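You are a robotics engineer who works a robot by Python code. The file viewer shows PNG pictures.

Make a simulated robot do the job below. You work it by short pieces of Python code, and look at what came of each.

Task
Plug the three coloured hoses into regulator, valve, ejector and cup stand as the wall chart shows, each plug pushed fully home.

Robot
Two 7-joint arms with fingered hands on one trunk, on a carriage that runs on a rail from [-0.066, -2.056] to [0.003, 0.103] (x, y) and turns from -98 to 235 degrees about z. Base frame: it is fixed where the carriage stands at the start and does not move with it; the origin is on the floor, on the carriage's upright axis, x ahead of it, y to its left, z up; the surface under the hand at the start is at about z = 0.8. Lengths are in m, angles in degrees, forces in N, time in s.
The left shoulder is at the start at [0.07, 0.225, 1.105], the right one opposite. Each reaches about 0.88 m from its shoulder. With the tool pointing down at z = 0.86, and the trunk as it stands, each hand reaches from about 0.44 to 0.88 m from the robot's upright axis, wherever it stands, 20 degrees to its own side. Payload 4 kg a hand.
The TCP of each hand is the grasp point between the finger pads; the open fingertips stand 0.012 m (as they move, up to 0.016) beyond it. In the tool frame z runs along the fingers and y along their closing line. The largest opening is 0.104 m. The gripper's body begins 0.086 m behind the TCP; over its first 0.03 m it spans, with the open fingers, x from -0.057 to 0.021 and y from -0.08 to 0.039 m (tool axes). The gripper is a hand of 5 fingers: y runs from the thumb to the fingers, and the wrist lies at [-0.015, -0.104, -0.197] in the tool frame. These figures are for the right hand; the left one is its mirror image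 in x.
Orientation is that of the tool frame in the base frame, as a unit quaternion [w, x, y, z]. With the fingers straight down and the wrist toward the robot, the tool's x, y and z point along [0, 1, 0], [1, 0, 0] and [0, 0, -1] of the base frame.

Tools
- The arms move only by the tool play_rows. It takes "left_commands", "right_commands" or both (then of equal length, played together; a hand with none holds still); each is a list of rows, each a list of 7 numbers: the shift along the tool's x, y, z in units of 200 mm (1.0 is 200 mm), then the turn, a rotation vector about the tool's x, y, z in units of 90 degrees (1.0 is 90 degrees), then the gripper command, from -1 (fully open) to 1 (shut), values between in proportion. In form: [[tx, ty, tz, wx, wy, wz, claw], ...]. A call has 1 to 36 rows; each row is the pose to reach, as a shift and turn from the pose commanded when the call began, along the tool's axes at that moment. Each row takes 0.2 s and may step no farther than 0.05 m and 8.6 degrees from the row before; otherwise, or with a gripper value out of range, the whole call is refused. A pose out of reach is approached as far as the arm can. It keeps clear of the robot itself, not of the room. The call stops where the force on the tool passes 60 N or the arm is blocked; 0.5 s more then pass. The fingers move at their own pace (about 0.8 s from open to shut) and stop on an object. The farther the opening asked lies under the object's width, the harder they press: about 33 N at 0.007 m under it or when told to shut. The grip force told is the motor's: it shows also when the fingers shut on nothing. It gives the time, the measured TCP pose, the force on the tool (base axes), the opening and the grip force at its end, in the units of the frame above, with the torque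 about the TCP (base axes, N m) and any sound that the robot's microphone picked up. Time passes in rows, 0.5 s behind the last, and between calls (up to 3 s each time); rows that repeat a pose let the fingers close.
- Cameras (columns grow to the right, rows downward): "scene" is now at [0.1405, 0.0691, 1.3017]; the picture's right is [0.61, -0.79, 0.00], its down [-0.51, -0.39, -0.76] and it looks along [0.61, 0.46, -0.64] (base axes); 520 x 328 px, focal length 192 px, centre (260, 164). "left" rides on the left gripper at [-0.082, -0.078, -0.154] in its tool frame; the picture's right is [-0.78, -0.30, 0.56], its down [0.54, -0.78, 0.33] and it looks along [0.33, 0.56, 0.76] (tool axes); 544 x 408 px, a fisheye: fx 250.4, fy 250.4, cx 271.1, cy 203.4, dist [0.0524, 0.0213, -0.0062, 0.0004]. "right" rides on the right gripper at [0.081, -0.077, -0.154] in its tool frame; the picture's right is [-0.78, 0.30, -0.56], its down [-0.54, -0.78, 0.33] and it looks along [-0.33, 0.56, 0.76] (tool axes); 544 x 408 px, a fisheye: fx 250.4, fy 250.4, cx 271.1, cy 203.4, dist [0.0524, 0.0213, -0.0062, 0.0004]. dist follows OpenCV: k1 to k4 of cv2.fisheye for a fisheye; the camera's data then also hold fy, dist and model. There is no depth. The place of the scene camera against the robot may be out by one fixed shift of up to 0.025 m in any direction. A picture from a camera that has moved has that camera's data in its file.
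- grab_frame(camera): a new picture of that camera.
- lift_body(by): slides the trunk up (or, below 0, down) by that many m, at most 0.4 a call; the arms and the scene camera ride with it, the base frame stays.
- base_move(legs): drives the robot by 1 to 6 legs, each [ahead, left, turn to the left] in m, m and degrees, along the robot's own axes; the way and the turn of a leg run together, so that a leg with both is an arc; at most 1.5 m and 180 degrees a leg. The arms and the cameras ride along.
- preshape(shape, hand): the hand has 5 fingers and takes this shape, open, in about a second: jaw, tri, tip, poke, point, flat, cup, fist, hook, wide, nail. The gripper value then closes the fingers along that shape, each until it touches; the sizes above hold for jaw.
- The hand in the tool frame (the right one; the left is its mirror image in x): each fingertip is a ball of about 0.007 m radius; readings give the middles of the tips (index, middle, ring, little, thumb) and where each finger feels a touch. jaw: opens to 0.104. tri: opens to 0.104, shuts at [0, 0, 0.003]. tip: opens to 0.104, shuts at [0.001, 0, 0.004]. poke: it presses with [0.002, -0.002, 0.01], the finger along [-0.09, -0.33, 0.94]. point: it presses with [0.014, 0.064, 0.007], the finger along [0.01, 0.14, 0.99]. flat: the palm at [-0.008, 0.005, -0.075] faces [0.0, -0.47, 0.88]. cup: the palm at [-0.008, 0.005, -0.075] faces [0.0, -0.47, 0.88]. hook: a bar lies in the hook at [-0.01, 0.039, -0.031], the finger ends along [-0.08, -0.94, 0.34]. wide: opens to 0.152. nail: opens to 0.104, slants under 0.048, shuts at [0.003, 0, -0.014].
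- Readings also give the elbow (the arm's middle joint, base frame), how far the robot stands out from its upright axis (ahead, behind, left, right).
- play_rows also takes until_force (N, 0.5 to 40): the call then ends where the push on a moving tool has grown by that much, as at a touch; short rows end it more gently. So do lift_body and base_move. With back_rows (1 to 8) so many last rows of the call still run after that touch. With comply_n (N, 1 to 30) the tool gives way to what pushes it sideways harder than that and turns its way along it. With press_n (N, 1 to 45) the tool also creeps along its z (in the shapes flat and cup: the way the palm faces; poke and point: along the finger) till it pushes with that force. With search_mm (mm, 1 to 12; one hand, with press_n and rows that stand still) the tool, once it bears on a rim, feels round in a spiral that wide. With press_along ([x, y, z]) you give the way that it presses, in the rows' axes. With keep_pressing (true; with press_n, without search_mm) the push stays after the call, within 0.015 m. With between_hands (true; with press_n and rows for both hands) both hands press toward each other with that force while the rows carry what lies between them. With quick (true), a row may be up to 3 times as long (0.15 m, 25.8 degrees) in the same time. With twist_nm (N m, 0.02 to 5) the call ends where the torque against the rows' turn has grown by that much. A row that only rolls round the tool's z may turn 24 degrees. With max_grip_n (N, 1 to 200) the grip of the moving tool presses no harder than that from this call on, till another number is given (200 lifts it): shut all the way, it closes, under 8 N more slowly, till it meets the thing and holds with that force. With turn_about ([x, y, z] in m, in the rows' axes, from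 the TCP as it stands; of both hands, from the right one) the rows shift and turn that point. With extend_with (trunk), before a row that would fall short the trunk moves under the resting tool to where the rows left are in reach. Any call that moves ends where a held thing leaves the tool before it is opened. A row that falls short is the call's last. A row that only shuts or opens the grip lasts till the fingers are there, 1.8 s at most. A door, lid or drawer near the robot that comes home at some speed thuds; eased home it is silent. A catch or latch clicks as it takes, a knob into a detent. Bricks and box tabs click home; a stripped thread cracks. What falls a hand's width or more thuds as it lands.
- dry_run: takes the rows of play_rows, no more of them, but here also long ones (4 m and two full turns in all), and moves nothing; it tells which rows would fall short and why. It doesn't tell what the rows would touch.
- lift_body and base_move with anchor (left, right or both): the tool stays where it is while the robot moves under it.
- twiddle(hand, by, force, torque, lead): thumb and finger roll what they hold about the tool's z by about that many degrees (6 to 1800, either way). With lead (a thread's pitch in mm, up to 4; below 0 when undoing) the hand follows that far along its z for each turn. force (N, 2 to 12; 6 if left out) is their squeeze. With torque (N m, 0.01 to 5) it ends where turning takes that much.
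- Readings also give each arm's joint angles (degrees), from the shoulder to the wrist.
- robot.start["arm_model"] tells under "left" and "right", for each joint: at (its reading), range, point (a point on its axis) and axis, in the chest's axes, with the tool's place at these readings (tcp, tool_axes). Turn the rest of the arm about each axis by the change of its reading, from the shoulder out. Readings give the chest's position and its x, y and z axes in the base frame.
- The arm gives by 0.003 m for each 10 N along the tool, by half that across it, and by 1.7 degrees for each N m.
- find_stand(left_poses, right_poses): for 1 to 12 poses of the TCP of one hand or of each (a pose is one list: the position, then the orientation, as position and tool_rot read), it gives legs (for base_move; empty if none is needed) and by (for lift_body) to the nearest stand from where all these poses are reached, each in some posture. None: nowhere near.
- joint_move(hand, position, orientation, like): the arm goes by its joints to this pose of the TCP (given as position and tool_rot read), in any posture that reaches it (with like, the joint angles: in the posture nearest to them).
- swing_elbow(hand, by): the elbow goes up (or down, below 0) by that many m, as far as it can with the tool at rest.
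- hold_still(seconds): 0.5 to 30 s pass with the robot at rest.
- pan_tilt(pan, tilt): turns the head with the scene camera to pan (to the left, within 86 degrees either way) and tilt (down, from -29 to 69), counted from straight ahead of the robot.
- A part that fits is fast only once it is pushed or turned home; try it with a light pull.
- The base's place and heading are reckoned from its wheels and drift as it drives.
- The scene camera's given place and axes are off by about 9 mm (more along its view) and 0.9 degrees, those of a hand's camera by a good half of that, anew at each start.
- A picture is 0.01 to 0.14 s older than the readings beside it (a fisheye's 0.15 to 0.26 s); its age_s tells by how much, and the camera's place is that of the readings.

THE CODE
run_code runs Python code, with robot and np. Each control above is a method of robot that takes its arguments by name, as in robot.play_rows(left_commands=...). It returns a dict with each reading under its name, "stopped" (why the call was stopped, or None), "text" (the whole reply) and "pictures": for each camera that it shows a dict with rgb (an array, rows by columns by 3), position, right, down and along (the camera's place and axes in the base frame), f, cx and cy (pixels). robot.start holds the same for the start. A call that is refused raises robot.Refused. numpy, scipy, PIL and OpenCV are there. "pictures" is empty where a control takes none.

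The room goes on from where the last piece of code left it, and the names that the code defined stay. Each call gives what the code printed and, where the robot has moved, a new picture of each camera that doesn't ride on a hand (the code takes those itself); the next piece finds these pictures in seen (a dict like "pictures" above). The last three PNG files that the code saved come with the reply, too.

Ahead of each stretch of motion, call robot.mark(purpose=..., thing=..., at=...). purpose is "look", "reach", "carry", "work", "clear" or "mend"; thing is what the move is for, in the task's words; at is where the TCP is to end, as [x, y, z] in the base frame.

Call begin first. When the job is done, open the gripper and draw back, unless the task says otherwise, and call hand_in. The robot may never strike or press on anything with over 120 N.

Request:
begin()

```text
The code runs in /workdir/runs/start0.
clock: 0.0
left_position: [0.3859, 0.4914, 1.0981]
left_tool_rot: [0.0, 0.707, 0.708, -0.001]
left_force: [0.8, 0.0, 0.6]
left_wrist_torque: [0.03, 0.03, 0.03]
left_opening: 0.1035
left_gripper_force: 0.1
left_shape: jaw
left_fingertips: [[-0.0058, 0.0576, 0.003], [0.0116, 0.0589, 0.0036], [0.0283, 0.06, -0.0001], [0.042, 0.0575, -0.0184], [-0.0004, -0.0593, 0.0024]]
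left_joint angles: [-9.8, 79.5, 57.0, 112.4, 87.1, -101.7, 13.8]
left_elbow: [0.0733, 0.5623, 1.0596]
right_position: [0.495, 0.084, 1.1373]
right_tool_rot: [0.0, 0.707, 0.707, 0.0]
right_force: [0.6, -0.5, -0.7]
right_wrist_torque: [-0.01, 0.0, 0.0]
right_opening: 0.1036
right_gripper_force: 0.1
right_shape: jaw
right_fingertips: [[0.0056, 0.0578, 0.0035], [-0.0111, 0.0583, 0.004], [-0.0276, 0.0592, 0.0001], [-0.0426, 0.0572, -0.0185], [-0.0001, -0.0588, 0.0018]]
right_joint angles: [117.3, 6.3, -80.4, 91.0, -99.6, 98.6, -96.8]
right_elbow: [0.3721, -0.2431, 1.2637]
trunk travel left (down, up): [-0.6, 0.34]
robot x, y, heading: [0.003, 0.0001, 0.0]
stands out: [0.57, 0.228, 0.625, 2.28]
chest position: [-0.0002, -0.0003, 1.1048]
chest axes: [[1.0, 0.0, 0.0], [0.0, 1.0, 0.0], [0.0, 0.0, 1.0]]
head pan, tilt: [37.4, 40.1]
at 0 s; pictures: scene
```

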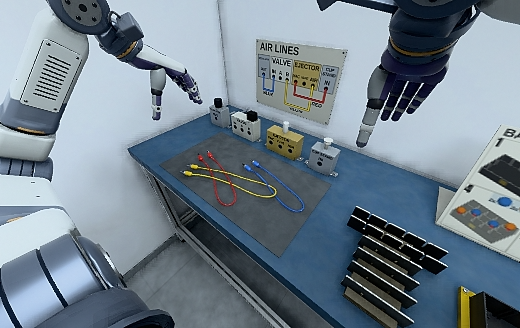

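```python
import numpy as np, cv2, os
from PIL import Image
print(robot.start.keys())
p=robot.start['pictures']['scene']
print({k:v for k,v in p.items() if k!='rgb'})
def save(rgb,name,box=None,s=3):
    im=Image.fromarray(rgb)
    if box: im=im.crop(box)
    im=im.resize((int(im.width*s),int(im.height*s)),Image.BICUBIC); im.save(name)
save(p['rgb'],'a.png',(160,20,380,270),5)
L=robot.grab_frame(camera='left'); R=robot.grab_frame(camera='right')
print(L['text'])
l=L['pictures']['left']; r=R['pictures']['right']
print({k:v for k,v in l.items() if k!='rgb'})
save(l['rgb'],'l.png',None,2); save(r['rgb'],'r.png',None,2)
print(robot.start['arm_model'])
```

```text
dict_keys(['stopped', 'text', 'clock', 'left_position', 'left_tool_rot', 'left_force', 'left_wrist_torque', 'left_opening', 'left_gripper_force', 'left_shape', 'left_fingertips', 'left_joint angles', 'left_elbow', 'right_position', 'right_tool_rot', 'right_force', 'right_wrist_torque', 'right_opening', 'right_gripper_force', 'right_shape', 'right_fingertips', 'right_joint angles', 'right_elbow', 'trunk travel left (down, up)', 'robot x, y, heading', 'stands out', 'chest position', 'chest axes', 'head pan, tilt', 'pictures', 'arm_model'])
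{'position': array([0.1405, 0.0691, 1.3017]), 'right': array([ 0.6071, -0.7946,  0.    ]), 'down': array([-0.5122, -0.3913, -0.7646]), 'along': array([ 0.6076,  0.4642, -0.6445]), 'f': 191.9, 'cx': 260.0, 'cy': 164.0, 'age_s': 0.088}
taken
{'position': array([0.3077, 0.4096, 1.2527]), 'right': array([-0.2972, -0.776 , -0.5564]), 'down': array([-0.776 ,  0.5358, -0.3329]), 'along': array([ 0.5564,  0.3328, -0.7613]), 'f': 250.4, 'cx': 271.1, 'cy': 203.4, 'fy': 250.4, 'dist': array([ 0.0524,  0.0213, -0.0062,  0.0004]), 'model': 'fisheye', 'age_s': 0.227}
{'left': {'at': [-9.76, 79.54, 57.03, 112.45, 87.06, -101.73, 13.83], 'range': [[-66.0, 170.0], [-23.0, 147.0], [-147.0, 147.0], [2.0, 144.0], [-164.0, 164.0], [-115.0, 115.0], [-172.0, 172.0]], 'point': [[0.07, 0.155, 0.0], [0.07, 0.225, 0.0], [0.0668, 0.3253, -0.0182], [0.073, 0.5624, -0.0464], [0.1428, 0.5577, 0.031], [0.2814, 0.5066, 0.1908], [0.3145, 0.5066, 0.1469]], 'axis': [[0.0, -1.0, 0.0], [0.9855, 0.0, -0.1694], [0.0308, -0.9834, 0.1789], [0.7361, -0.0988, -0.6696], [-0.6366, 0.2347, -0.7346], [-0.1917, -0.9708, -0.1441], [-0.6019, 0.0004, 0.7985]], 'slides': [False, False, False, False, False, False, False], 'tcp': [0.3858, 0.4916, -0.0064], 'tool_axes': [[0.0009, 1.0, 0.0002], [1.0, -0.0009, 0.0002], [0.0002, 0.0002, -1.0]]}, 'right': {'at': [117.28, 6.32, -80.39, 90.98, -99.6, 98.6, -96.79], 'range': [[-66.0, 170.0], [-23.0, 147.0], [-147.0, 147.0], [2.0, 144.0], [-164.0, 164.0], [-115.0, 115.0], [-172.0, 172.0]], 'point': [[0.07, -0.155, 0.0], [0.07, -0.225, 0.0], [0.1601, -0.2362, 0.0465], [0.3707, -0.2428, 0.1589], [0.3889, -0.1442, 0.1875], [0.3899, 0.0694, 0.2289], [0.423, 0.0694, 0.185]], 'axis': [[0.0, -1.0, 0.0], [0.4584, 0.0, -0.8888], [0.8834, -0.1101, 0.4556], [-0.4683, -0.166, 0.8679], [0.0048, 0.9817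, 0.1903], [-0.7931, 0.1196, -0.5973], [0.6016, -0.0003, -0.7988]], 'slides': [False, False, False, False, False, False, False], 'tcp': [0.4943, 0.0844, 0.0317], 'tool_axes': [[0.0012, 1.0, 0.0006], [1.0, -0.0012, -0.0003], [-0.0003, 0.0006, -1.0]]}}
at 0 s; pictures: a.png, l.png, r.png
```

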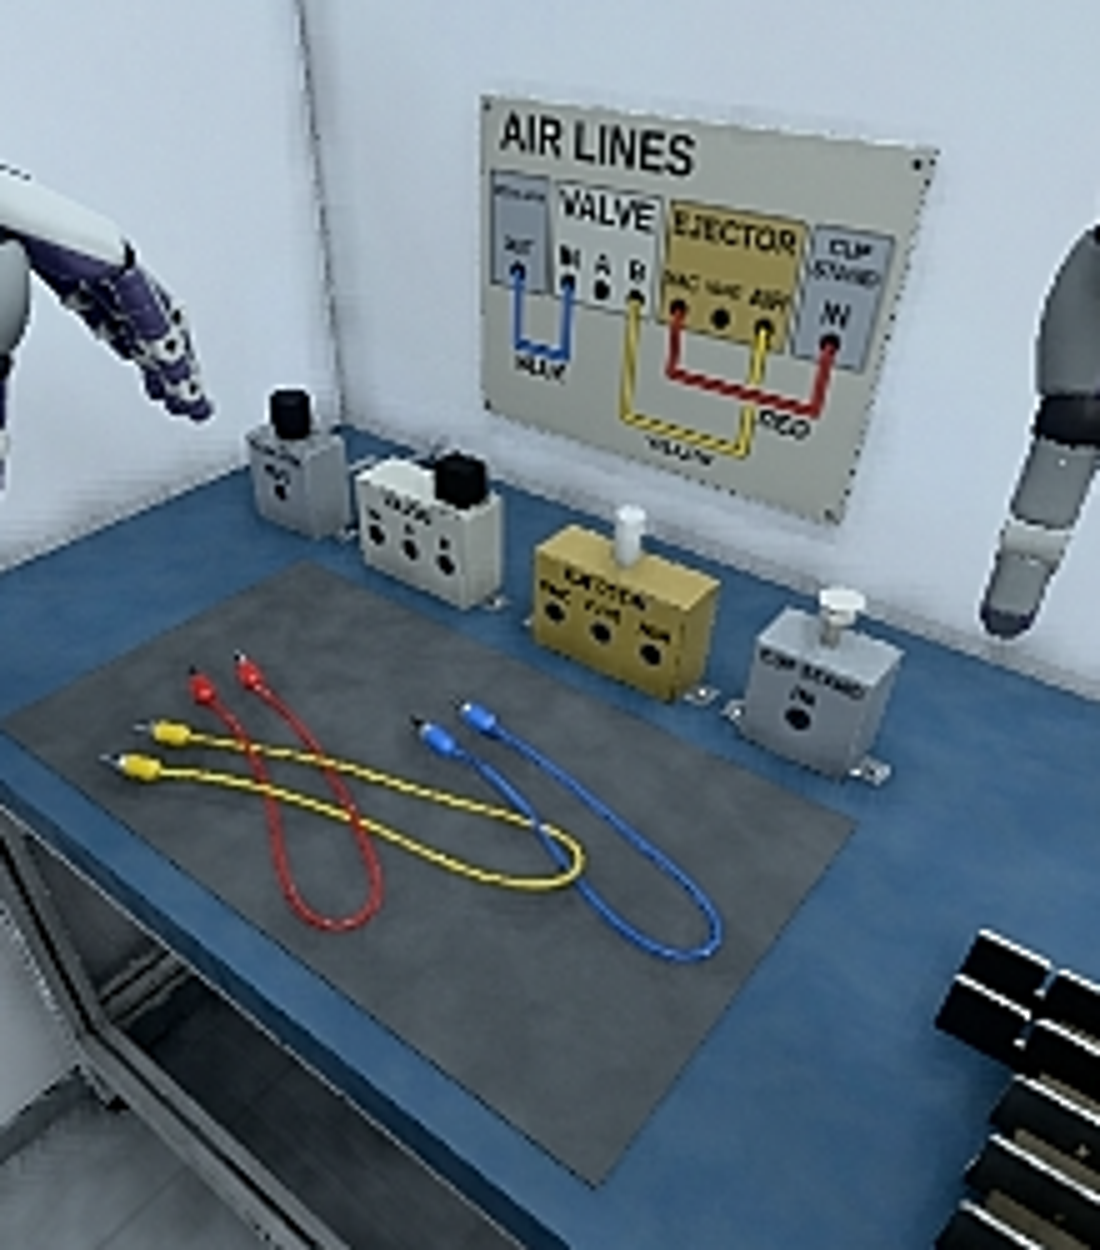

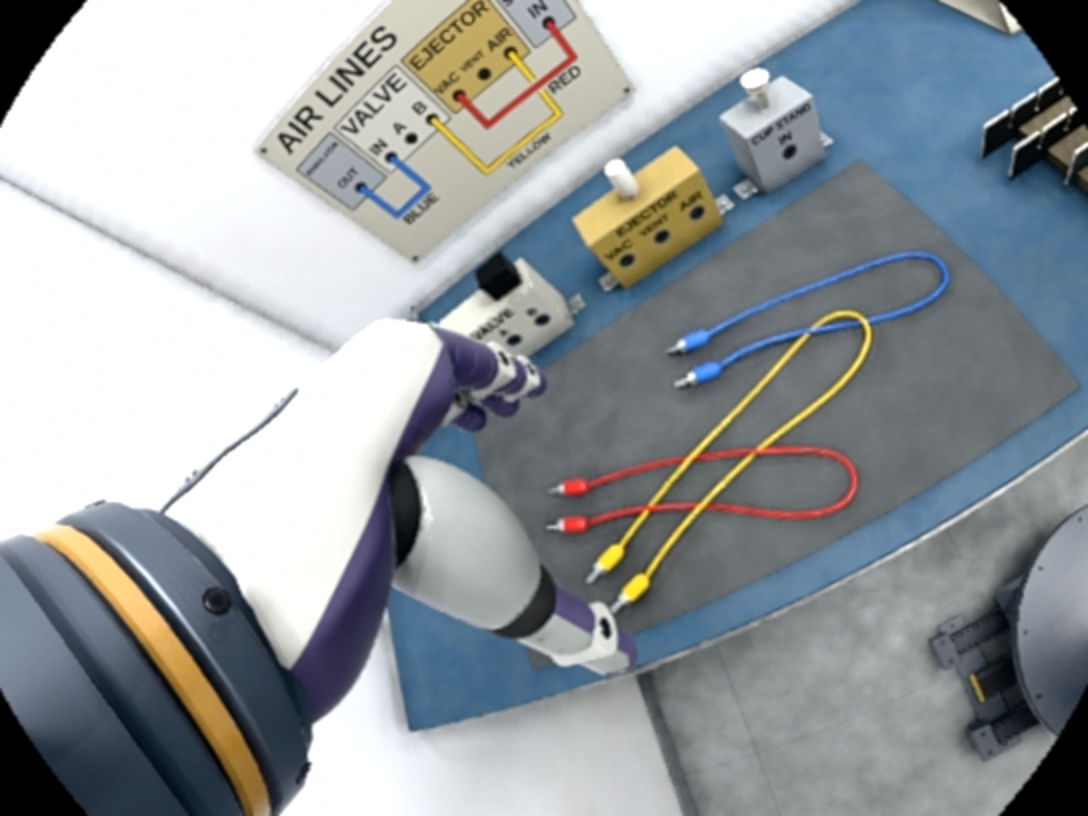

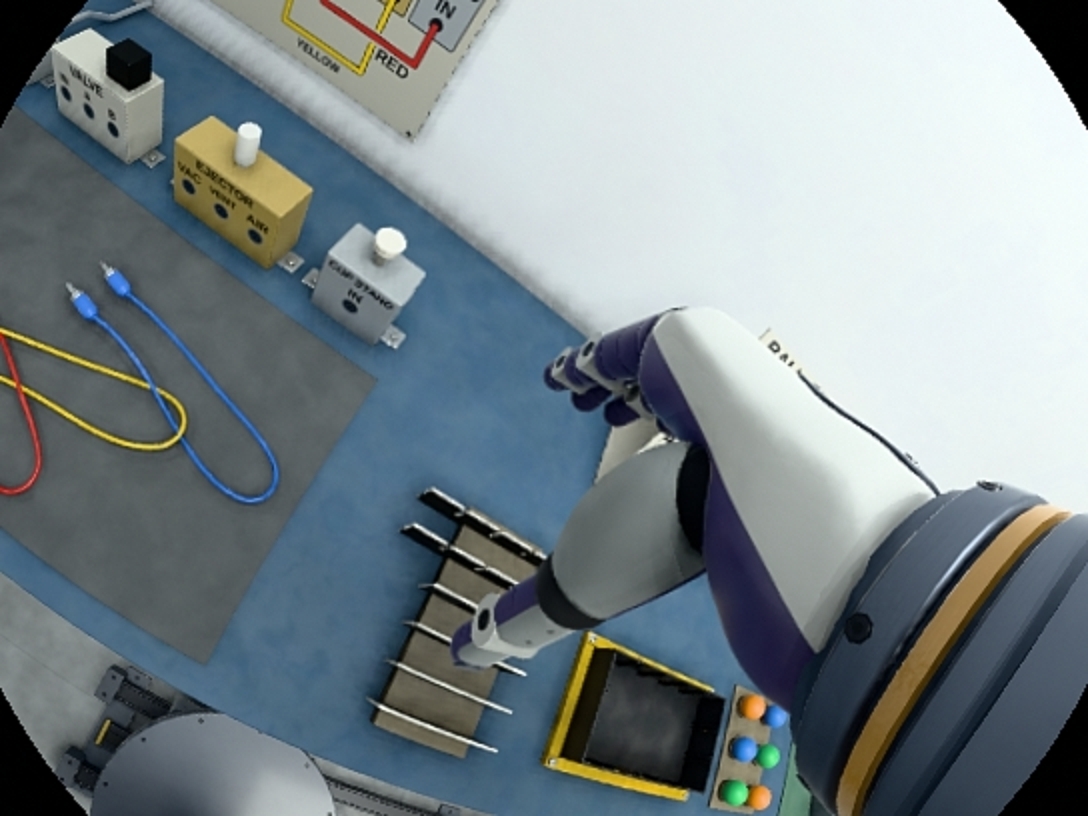

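```python
S0=p; L0=l; R0=r
def grid(rgb,name,box,s,step=10):
    x0,y0,x1,y1=box
    im=np.array(Image.fromarray(rgb).crop(box).resize(((x1-x0)*s,(y1-y0)*s),Image.BICUBIC)).copy()
    for x in range((x0//step+1)*step,x1,step):
        X=int((x-x0+0.5)*s); cv2.line(im,(X,0),(X,8),(255,255,0),1); cv2.putText(im,str(x),(X-12,20),0,0.4,(255,0,255),1)
    for y in range((y0//step+1)*step,y1,step):
        Y=int((y-y0+0.5)*s); cv2.line(im,(0,Y),(8,Y),(255,255,0),1); cv2.putText(im,str(y),(10,Y+4),0,0.4,(255,0,255),1)
    Image.fromarray(im).save(name)
def avg(cam,n=6):
    ps=[robot.grab_frame(camera=cam)['pictures'][cam] for i in range(n)]
    q=dict(ps[-1]); q['rgb']=np.mean([a['rgb'].astype(float) for a in ps],0).round().astype(np.uint8); return q
S0=avg('scene'); L0=avg('left'); R0=avg('right')
grid(L0['rgb'],'a.png',(260,110,490,320),5)
grid(L0['rgb'],'b.png',(210,20,430,190),5)
grid(R0['rgb'],'c.png',(0,0,220,260),5)
```

```text
at 0 s; pictures: a.png, b.png, c.png
```

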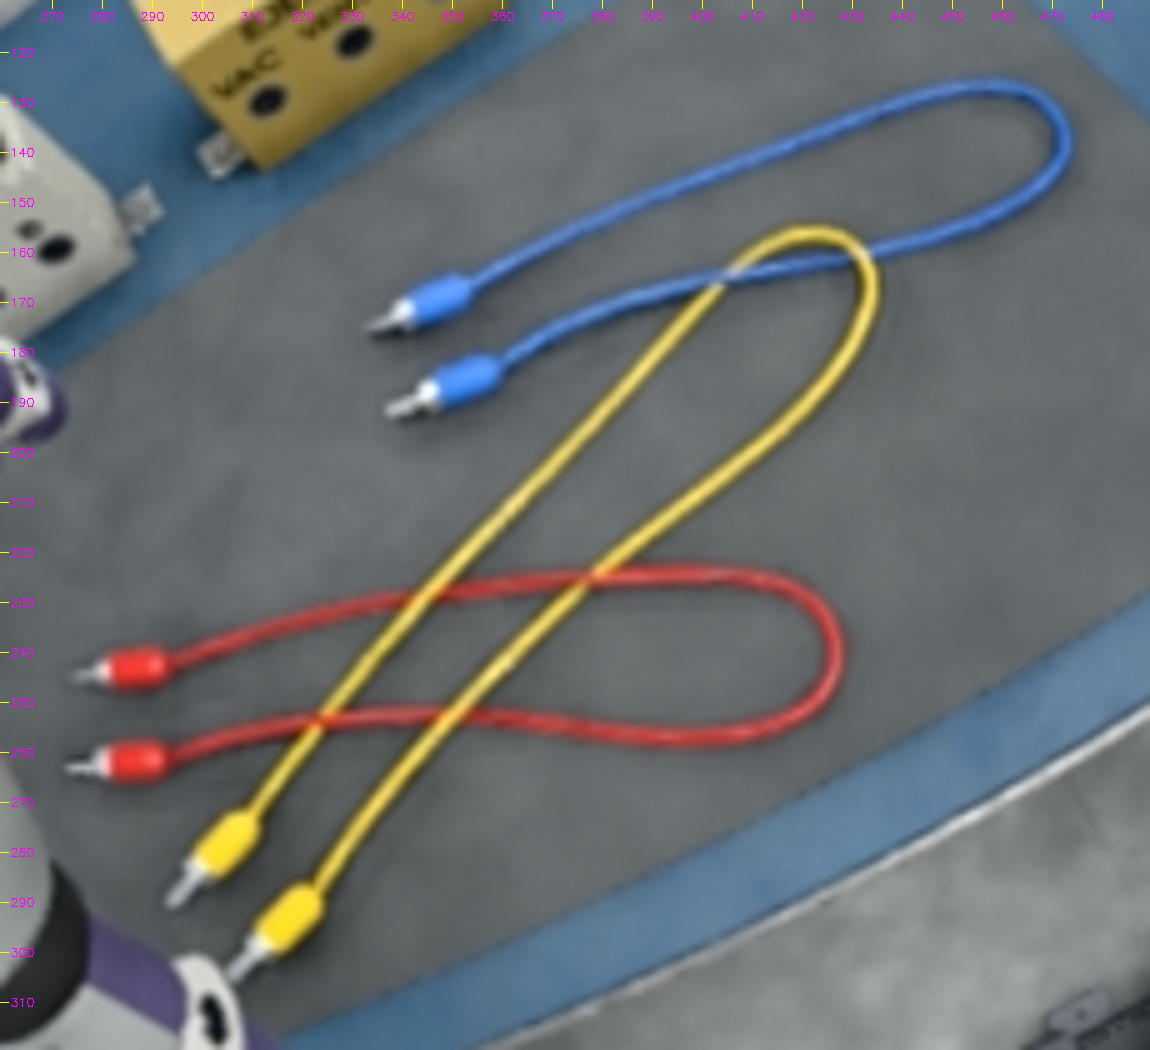

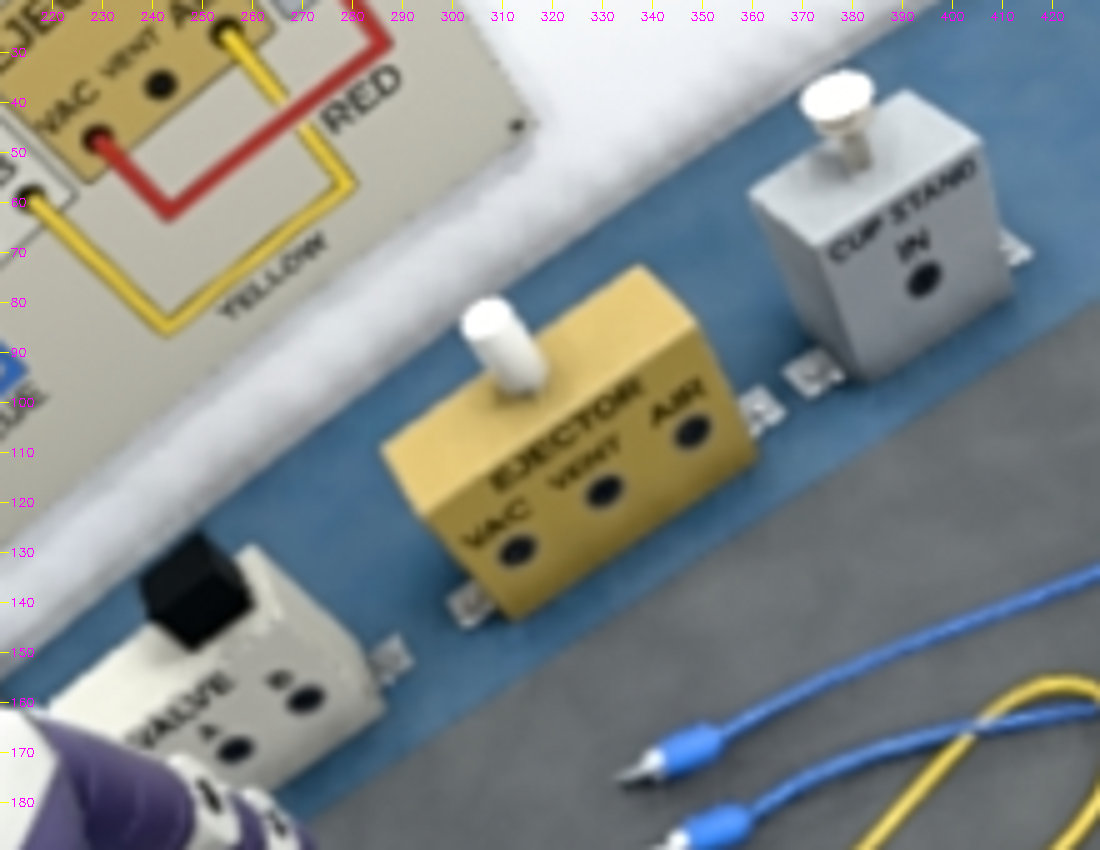

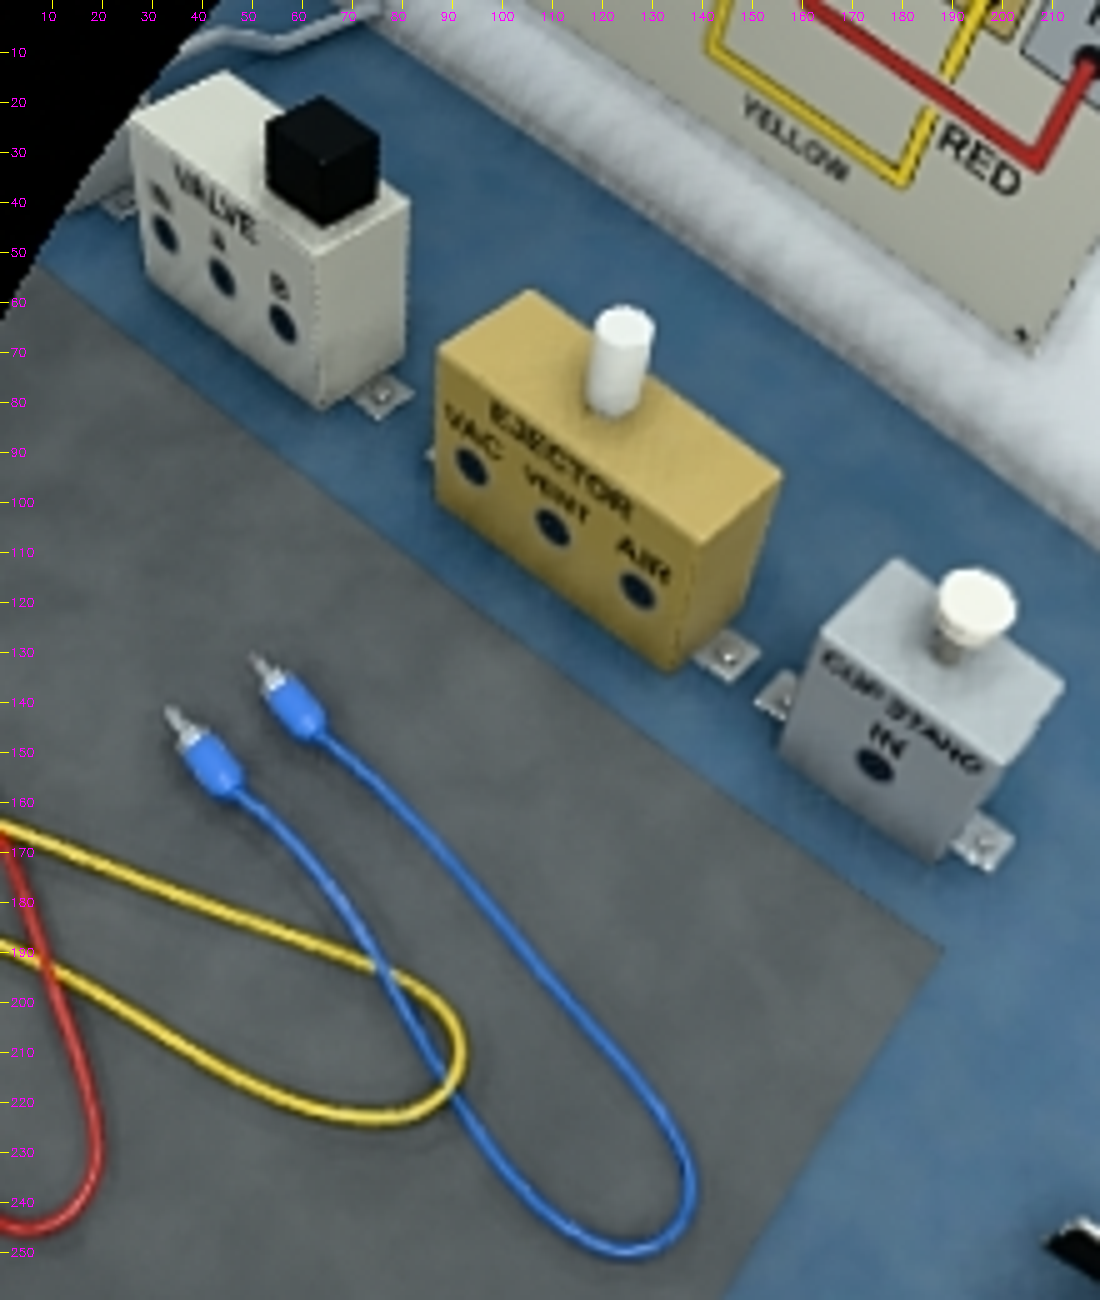

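```python
grid(L0['rgb'],'a.png',(305,210,395,270),12,5)
grid(S0['rgb'],'b.png',(200,90,345,185),8,5)
grid(S0['rgb'],'c.png',(170,140,315,220),8,5)
```

```text
at 0 s; pictures: a.png, b.png, c.png
```

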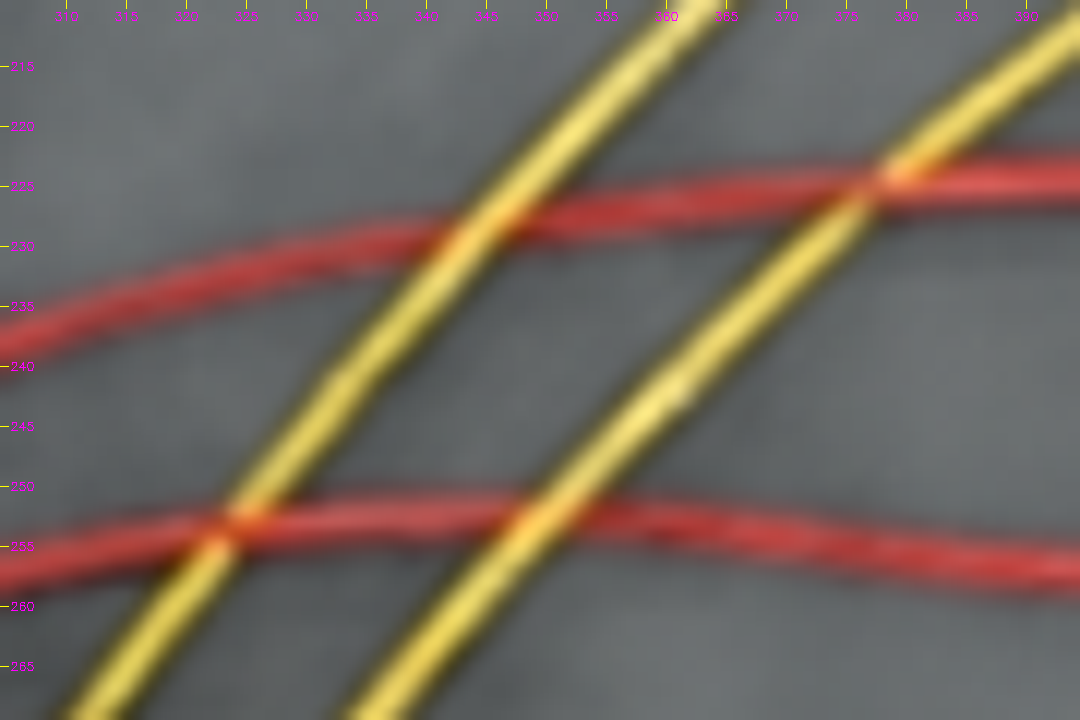

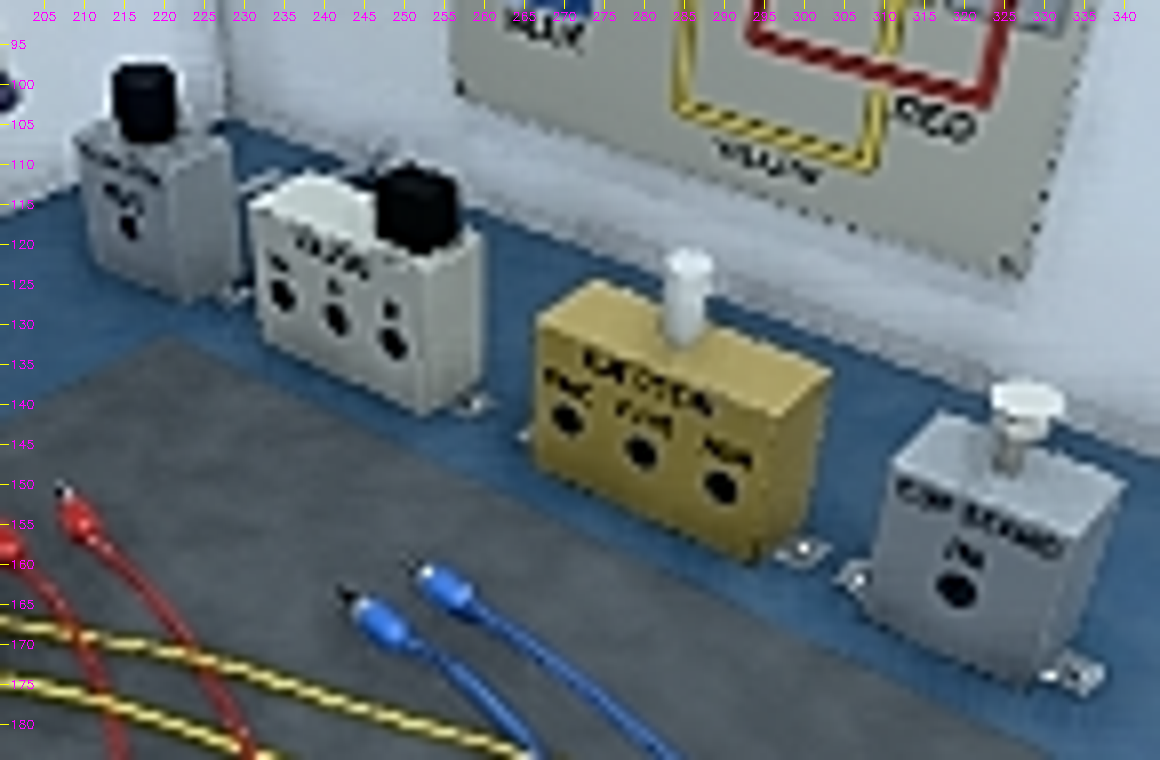

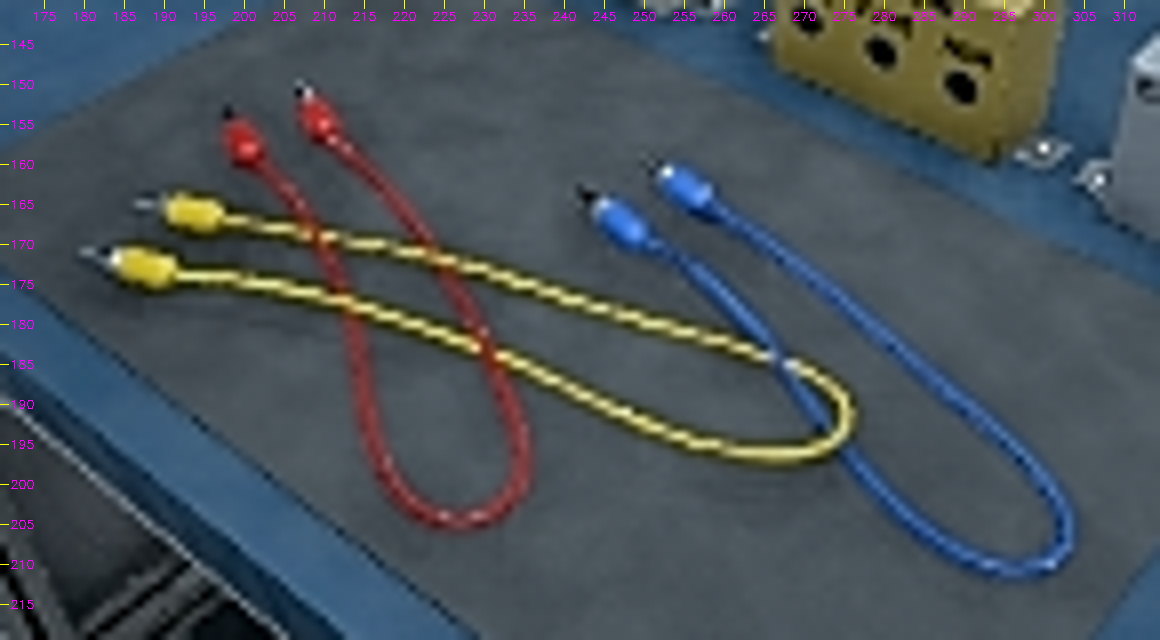

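```python
from scipy.spatial.transform import Rotation as Rot
from scipy.optimize import least_squares
np.set_printoptions(precision=4,suppress=True,linewidth=160)
def camR(pic):
    M=np.array([pic['right'],pic['down'],pic['along']]).T
    U,_,Vt=np.linalg.svd(M); return U@Vt
def ray_c(pic,u,v):
    if pic.get('model')=='fisheye':
        x=(u-pic['cx'])/pic['f']; y=(v-pic['cy'])/pic['fy']; td=np.hypot(x,y); k=pic['dist']; t=td
        for i in range(20):
            f=t*(1+k[0]*t**2+k[1]*t**4+k[2]*t**6+k[3]*t**8)-td
            t-=f/(1+3*k[0]*t**2+5*k[1]*t**4+7*k[2]*t**6+9*k[3]*t**8)
        s=np.sin(t)/max(td,1e-9); return np.array([x*s,y*s,np.cos(t)])
    d=np.array([(u-pic['cx'])/pic['f'],(v-pic['cy'])/pic['f'],1]); return d/np.linalg.norm(d)
def ray(pic,u,v): return np.array(pic['position']),camR(pic)@ray_c(pic,u,v)
def proj_c(pic,c):
    c=np.asarray(c)
    if pic.get('model')=='fisheye':
        rr=np.hypot(c[...,0],c[...,1]); t=np.arctan2(rr,c[...,2]); k=pic['dist']
        td=t*(1+k[0]*t**2+k[1]*t**4+k[2]*t**6+k[3]*t**8)
        return np.stack([pic['cx']+pic['f']*td*c[...,0]/rr,pic['cy']+pic['fy']*td*c[...,1]/rr],-1)
    return np.stack([pic['cx']+pic['f']*c[...,0]/c[...,2],pic['cy']+pic['f']*c[...,1]/c[...,2]],-1)
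def proj(pic,X): return proj_c(pic,(np.asarray(X)-pic['position'])@camR(pic))
def onz(pic,u,v,z):
    o,d=ray(pic,u,v); return o+d*(z-o[2])/d[2]
def tri(obs):
    A=np.zeros((3,3)); b=np.zeros(3)
    for pic,u,v in obs:
        o,d=ray(pic,u,v); M=np.eye(3)-np.outer(d,d); A+=M; b+=M@o
    X=np.linalg.solve(A,b); return X,[ (proj(pic,X)-[u,v]).round(1).tolist() for pic,u,v in obs]
def g(box,s,X,Y): return (box[0]+X/s-0.5, box[1]+Y/s-0.5)
bL1=(260,110); bL2=(210,20); bR=(0,0); bS1=(200,90); bS2=(170,140)
O={
'reg':[(S0,*g(bS1,8,129,227))],
'vIN':[(S0,*g(bS1,8,283,295)),(R0,*g(bR,5,166,235))],
'vA':[(S0,*g(bS1,8,337,319)),(R0,*g(bR,5,223,279)),(L0,*g(bL2,5,236,749))],
'vB':[(S0,*g(bS1,8,394,343)),(R0,*g(bR,5,283,324)),(L0,*g(bL2,5,306,699))],
'eVAC':[(S0,*g(bS1,8,568,419)),(R0,*g(bR,5,473,467)),(L0,*g(bL2,5,517,550))],
'eVENT':[(S0,*g(bS1,8,641,452)),(R0,*g(bR,5,553,528)),(L0,*g(bL2,5,604,491))],
'eAIR':[(S0,*g(bS1,8,721,487)),(R0,*g(bR,5,638,591)),(L0,*g(bL2,5,692,432))],
'cup':[(S0,*g(bS1,8,956,591)),(R0,*g(bR,5,876,766)),(L0,*g(bL2,5,924,280))],
'B1':[(S0,*g(bS2,8,686,188)),(R0,*g(bR,5,296,708)),(L0,*g(bL1,5,440,300))],
'B2':[(S0,*g(bS2,8,621,223)),(R0,*g(bR,5,213,765)),(L0,*g(bL1,5,467,381))],
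'R1':[(S0,*g(bS2,8,318,119)),(L0,*g(bL1,5,138,668))],
'R2':[(S0,*g(bS2,8,243,142)),(L0,*g(bL1,5,137,761))],
'Y1':[(S0,*g(bS2,8,194,213)),(L0,*g(bL1,5,227,845))],
'Y2':[(S0,*g(bS2,8,144,267)),(L0,*g(bL1,5,289,918))],
'e_tl':[(S0,*g(bS1,8,537,322)),(R0,*g(bR,5,439,348)),(L0,*g(bL2,5,424,514))],
'e_tr':[(S0,*g(bS1,8,777,416)),(R0,*g(bR,5,700,543)),(L0,*g(bL2,5,696,325))],
'e_btl':[(S0,*g(bS1,8,598,280)),(R0,*g(bR,5,531,290)),(L0,*g(bL2,5,382,449))],
'e_btr':[(S0,*g(bS1,8,833,372)),(R0,*g(bR,5,782,473)),(L0,*g(bL2,5,638,264))],
'e_br':[(S0,*g(bS1,8,750,563)),(R0,*g(bR,5,668,673)),(L0,*g(bL2,5,759,459))],
'c_tl':[(S0,*g(bS1,8,893,462)),(R0,*g(bR,5,821,632)),(L0,*g(bL2,5,816,244))],
'c_tr':[(S0,*g(bS1,8,1075,534)),(R0,*g(bR,5,1002,763)),(L0,*g(bL2,5,980,141))],
'mat_fr':[(S0,160+857/5-.5,20+823/5-.5),(R0,*g(bR,5,944,949)),(L0,861/2-.5,159/2-.5)],
'mat_nr':[(S0,160+596/5-.5,20+1187/5-.5),(R0,206/2-.5,665/2-.5),(L0,1080/2-.5,386/2-.5)],
}
for k,o in O.items():
    if len(o)>1: print(k,*tri(o), tri(o[1:])[0] if len(o)>2 else '')
```

```text
vIN [0.7479 0.681  0.8203] [[1.7, 1.3], [-3.3, -2.7]] 
vA [0.7111 0.5939 0.8538] [[3.0, 0.8], [-5.3, 1.3], [-2.9, -0.3]] [0.7264 0.5974 0.8388]
vB [0.709  0.5509 0.8549] [[2.8, 0.7], [-5.3, 1.5], [-2.9, -0.6]] [0.7237 0.5534 0.8401]
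eVAC [0.7043 0.4316 0.8558] [[2.5, 0.6], [-5.2, 1.4], [-2.5, -1.0]] [0.7182 0.431  0.8414]
eVENT [0.7017 0.3854 0.8564] [[2.5, 0.5], [-5.1, 1.5], [-2.4, -1.1]] [0.7153 0.3836 0.8423]
eAIR [0.7004 0.3391 0.8561] [[2.3, 0.4], [-4.8, 1.5], [-2.3, -1.3]] [0.7133 0.3363 0.8424]
cup [0.6968 0.2164 0.8552] [[2.0, 0.3], [-4.1, 1.7], [-2.1, -1.6]] [0.7082 0.2108 0.8425]
B1 [0.5878 0.4205 0.8253] [[2.8, 0.4], [-5.1, 2.7], [-3.2, -0.8]] [0.5966 0.4188 0.8136]
B2 [0.5504 0.4294 0.8245] [[2.9, 0.3], [-5.2, 3.1], [-3.4, -0.6]] [0.5581 0.4275 0.8139]
R1 [0.4978 0.585  0.8508] [[1.2, -0.7], [0.4, 2.7]] 
R2 [0.4647 0.5997 0.8501] [[1.4, -0.7], [0.2, 3.0]] 
Y1 [0.4209 0.5809 0.845 ] [[1.7, -0.7], [0.1, 3.5]] 
Y2 [0.3869 0.571  0.8421] [[2.1, -0.7], [0.0, 4.2]] 
e_tl [0.7054 0.453  0.9052] [[2.7, 0.6], [-5.6, 1.9], [-3.1, -1.1]] [0.7191 0.4527 0.8929]
e_tr [0.7004 0.3163 0.9059] [[2.1, 0.6], [-5.0, 1.5], [-2.5, -1.9]] [0.7129 0.3132 0.8932]
e_btl [0.7567 0.4519 0.9057] [[2.4, 0.8], [-5.2, 1.0], [-2.6, -1.5]] [0.7729 0.4526 0.8914]
e_btr [0.7508 0.314  0.9067] [[2.1, 0.4], [-4.5, 1.2], [-2.1, -1.4]] [0.7641 0.3109 0.8954]
e_br [0.6995 0.3178 0.8189] [[2.3, 0.5], [-4.7, 1.5], [-2.3, -1.5]] [0.713  0.3143 0.8028]
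c_tl [0.6968 0.2576 0.9078] [[2.0, 0.5], [-4.6, 1.7], [-2.5, -2.0]] [0.7083 0.2532 0.8961]
c_tr [0.6947 0.1748 0.9073] [[1.8, 0.7], [-4.5, 1.7], [-2.4, -2.6]] [0.7075 0.1676 0.8933]
mat_fr [0.6642 0.1504 0.8177] [[1.9, 0.0], [-3.4, 2.3], [-2.3, -1.3]] [0.6725 0.1444 0.8076]
mat_nr [0.3486 0.1603 0.8082] [[2.5, -0.2], [-2.6, 3.1], [-2.6, 0.2]] [0.3506 0.1568 0.8056]
at 0 s; pictures: none, as the robot has not moved
```

```python
S0['cam']='scene'; L0['cam']='left'; R0['cam']='right'
CAL={'scene':np.zeros(6),'left':np.zeros(6),'right':np.zeros(6)}
def cor(pic,cal=None):
    c=(cal or CAL)[pic['cam']]; Rm=camR(pic); q=dict(pic)
    q['position']=np.array(pic['position'])+Rm@c[:3]
    R2=Rm@Rot.from_rotvec(c[3:]).as_matrix(); q['right'],q['down'],q['along']=R2.T
    return q
def BA(O,extra=None,sig=0.4,verbose=True):
    keys=[k for k in O if len(O[k])>1]
    X0=np.array([tri([(cor(p),u,v) for p,u,v in O[k]])[0] for k in keys])
    cams=['scene','left','right']
    pr={'scene':[.015]*3+[np.radians(.6)]*3,'left':[.003]*3+[np.radians(.35)]*3,'right':[.003]*3+[np.radians(.35)]*3}
    def un(x): return {c:x[6*i:6*i+6] for i,c in enumerate(cams)},dict(zip(keys,x[18:].reshape(-1,3)))
    def f(x):
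        cal,P=un(x); res=[]; cache={}
        for k in keys:
            for p,u,v in O[k]:
                if id(p) not in cache:
                    q=cor(p,cal); cache[id(p)]=(q,camR(q))
                q,Rm=cache[id(p)]
                res+=list((proj_c(q,(P[k]-q['position'])@Rm)-[u,v])/sig)
        for c in cams: res+=list(cal[c]/pr[c])
        if extra: res+=list(extra(P,cal))
        return np.array(res)
    x0=np.concatenate([CAL[c] for c in cams]+[X0.ravel()])
    s=least_squares(f,x0,loss='soft_l1',x_scale=0.001)
    cal,P=un(s.x)
    if verbose:
        for c in cams: print(c,cal[c][:3]*1000,np.degrees(cal[c][3:]))
        for k in keys: print(k,P[k],[ (proj(cor(p,cal),P[k])-[u,v]).round(1).tolist() for p,u,v in O[k]])
    return cal,P
def ex(P,cal):
    r=[]
    zs=[P[k][2] for k in ['vA','vB','eVAC','eVENT','eAIR','cup']]; r+=list((np.array(zs)-np.mean(zs))/0.0005)
    r.append((P['mat_fr'][2]-P['mat_nr'][2])/0.0005)
    zs=[P[k][2] for k in ['B1','B2','R1','R2','Y1','Y2']]; r+=list((np.array(zs)-np.mean(zs))/0.001)
    return r
CAL,P=BA(O,ex)
print('reg',onz(cor(S0),*O['reg'][0][1:],P['vB'][2]),'vIN',onz(cor(S0),*O['vIN'][0][1:],P['vB'][2]))
```

```text
scene [7.7177 5.9155 8.1247] [-0.2037  0.6262  0.2118]
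left [-3.6864 -1.6248  0.6504] [-0.0862 -0.0026 -0.0402]
right [-0.3844  6.7115 -0.25  ] [ 0.0765 -0.0802 -0.245 ]
vIN [0.7229 0.6401 0.8402] [[0.0, 0.0], [-0.0, -0.0]]
vA [0.7211 0.5964 0.8406] [[0.0, -0.0], [-0.0, -0.1], [0.1, 0.0]]
vB [0.7197 0.5534 0.8407] [[-0.0, 0.0], [0.0, -0.0], [0.0, 0.0]]
eVAC [0.7157 0.4317 0.8406] [[0.0, 0.0], [0.0, -0.1], [0.1, 0.1]]
eVENT [0.7136 0.3845 0.8407] [[0.1, 0.0], [0.0, -0.1], [0.1, 0.2]]
eAIR [0.7119 0.337  0.8407] [[0.1, 0.0], [0.0, -0.1], [0.1, 0.1]]
cup [0.7074 0.211  0.8406] [[0.1, -0.1], [-0.1, -0.1], [0.2, 0.0]]
B1 [0.5948 0.4193 0.8118] [[0.0, 0.1], [-0.0, 0.3], [-0.3, -0.1]]
B2 [0.5562 0.428  0.8118] [[0.1, 0.0], [-0.1, 0.4], [-0.3, -0.1]]
R1 [0.5249 0.604  0.8118] [[0.0, -0.0], [0.0, 0.0]]
R2 [0.4887 0.6193 0.8118] [[-0.1, 0.1], [-0.0, -0.0]]
Y1 [0.4392 0.5956 0.8117] [[-0.1, -0.0], [0.0, -0.1]]
Y2 [0.4022 0.5831 0.8117] [[0.2, -0.1], [0.0, 0.1]]
e_tl [0.7166 0.4537 0.8919] [[0.1, -0.2], [-0.0, 0.4], [-0.2, -0.0]]
e_tr [0.712  0.3139 0.8915] [[-0.1, 0.1], [0.0, -0.0], [0.0, -0.1]]
e_btl [0.7701 0.4534 0.891 ] [[-0.3, 0.1], [0.1, -0.0], [0.0, -0.0]]
e_btr [0.7641 0.3118 0.8925] [[-0.2, -0.4], [0.2, -0.1], [0.2, 0.3]]
e_br [0.7112 0.3149 0.8018] [[0.1, 0.3], [-0.1, -0.1], [0.0, -0.1]]
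c_tl [0.7082 0.2536 0.8937] [[-0.1, 0.0], [0.1, 0.1], [-0.0, -0.0]]
c_tr [0.7067 0.168  0.8922] [[0.2, 0.4], [-0.3, 0.0], [-0.2, -0.3]]
mat_fr [0.6729 0.1436 0.8037] [[0.1, -0.2], [0.1, 0.3], [-0.2, 0.2]]
mat_nr [0.3492 0.1547 0.8037] [[-0.1, -0.0], [0.0, -0.1], [0.1, 0.0]]
reg [0.7276 0.7759 0.8407] vIN [0.7224 0.6399 0.8407]
at 0 s; pictures: none, as the robot has not moved
```

```python
Lc=cor(L0); Sc=cor(S0); Rc=cor(R0)
pl={'B1':((368,329),(412,311),(472,289)),'B2':((386,411),(438,390),(501,370)),'R1':((71,678),(110,671),(170,664)),'R2':((65,768),(108,763),(168,759)),'Y1':((171,905),(203,870),(253,817)),'Y2':((230,980),(264,944),(317,892))}
for k,(t,f,b) in pl.items():
    T,F,B=[onz(Lc,*g(bL1,5,*q),0.8118) for q in (t,f,b)]
    d=T-B; print(k,T,F,B,'yaw',np.degrees(np.arctan2(d[1],d[0])).round(1),'tip-front',np.linalg.norm(T-F).round(4),'body',np.linalg.norm(F-B).round(4))
print('corner back left',onz(Sc,160+345/5,20+425/5,0.80),'left edge',onz(Sc,160,20+572/5,.8),onz(Lc,409/2,730/2,.8),'front',onz(Lc,1088/2,430/2,.8))
print('back edge',onz(Sc,160+1100/5,20+703/5,.8))
print('knob ej',tri([(Sc,*g(bS1,8,689,259)),(Rc,*g(bR,5,624,325)),(Lc,*g(bL2,5,488,315))]))
print('knob cup',tri([(Sc,*g(bS1,8,1028,395)),(Rc,*g(bR,5,977,602)),(Lc,*g(bL2,5,837,95))]))
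print('chart corner',tri([(Sc,*g(bS1,8,1007,264)),(Rc,*g(bR,5,1022,334)),(Lc,*g(bL2,5,517,126))]))
# top view
def topview(pic,z=0.806,xr=(0.28,0.80),yr=(0.08,0.88),res=0.0007):
    xs=np.arange(xr[1],xr[0],-res); ys=np.arange(yr[1],yr[0],-res)
    Y,X=np.meshgrid(ys,xs); uv=proj(pic,np.stack([X,Y,np.full_like(X,z)],-1)).astype(np.float32)
    im=cv2.remap(pic['rgb'],uv[...,0],uv[...,1],cv2.INTER_CUBIC).copy()
    st=0.05 if res>0.0004 else 0.01
    for x in np.arange(np.ceil(xr[0]/st)*st,xr[1],st):
        r_=int((xr[1]-x)/res); cv2.line(im,(0,r_),(8,r_),(255,255,0)); cv2.putText(im,'%.2f'%x,(10,r_+4),0,0.4,(255,0,255))
    for y in np.arange(np.ceil(yr[0]/st)*st,yr[1],st):
        c_=int((yr[1]-y)/res); cv2.line(im,(c_,0),(c_,8),(255,255,0)); cv2.putText(im,'%.2f'%y,(c_-14,20),0,0.4,(255,0,255))
    return im
Image.fromarray(topview(Lc)).save('a.png'); Image.fromarray(topview(Sc)).save('b.png'); Image.fromarray(topview(Rc)).save('c.png')
```

```text
B1 [0.6022 0.4508 0.8118] [0.5974 0.4312 0.8118] [0.5899 0.4055 0.8118] yaw 74.8 tip-front 0.0202 body 0.0267
B2 [0.5645 0.4616 0.8118] [0.5594 0.4393 0.8118] [0.5513 0.4139 0.8118] yaw 74.6 tip-front 0.023 body 0.0267
R1 [0.5373 0.6352 0.8118] [0.5305 0.6166 0.8118] [0.5189 0.5899 0.8118] yaw 67.9 tip-front 0.0198 body 0.0291
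R2 [0.5018 0.6522 0.8118] [0.4942 0.6322 0.8118] [0.4827 0.606  0.8118] yaw 67.5 tip-front 0.0215 body 0.0285
Y1 [0.4276 0.6272 0.8118] [0.4346 0.609  0.8118] [0.4443 0.5813 0.8118] yaw 109.9 tip-front 0.0195 body 0.0293
Y2 [0.3906 0.6147 0.8118] [0.3976 0.5963 0.8118] [0.4066 0.5689 0.8118] yaw 109.3 tip-front 0.0197 body 0.0288
corner back left [0.9495 0.9012 0.8   ] left edge [0.4987 0.9262 0.8   ] [0.3466 0.9386 0.8   ] front [0.316  0.1722 0.8   ]
back edge [0.9233 0.0333 0.8   ]
knob ej (array([0.7373, 0.3816, 0.94  ]), [[-0.1, 0.2], [-0.1, -0.0], [-0.2, -0.3]])
knob cup (array([0.7332, 0.2102, 0.9316]), [[-0.2, 0.4], [0.1, -0.5], [0.1, -0.4]])
chart corner (array([0.9465, 0.2926, 0.8774]), [[0.1, 0.1], [-0.2, -0.1], [-0.0, -0.1]])
at 0 s; pictures: a.png, b.png, c.png
```

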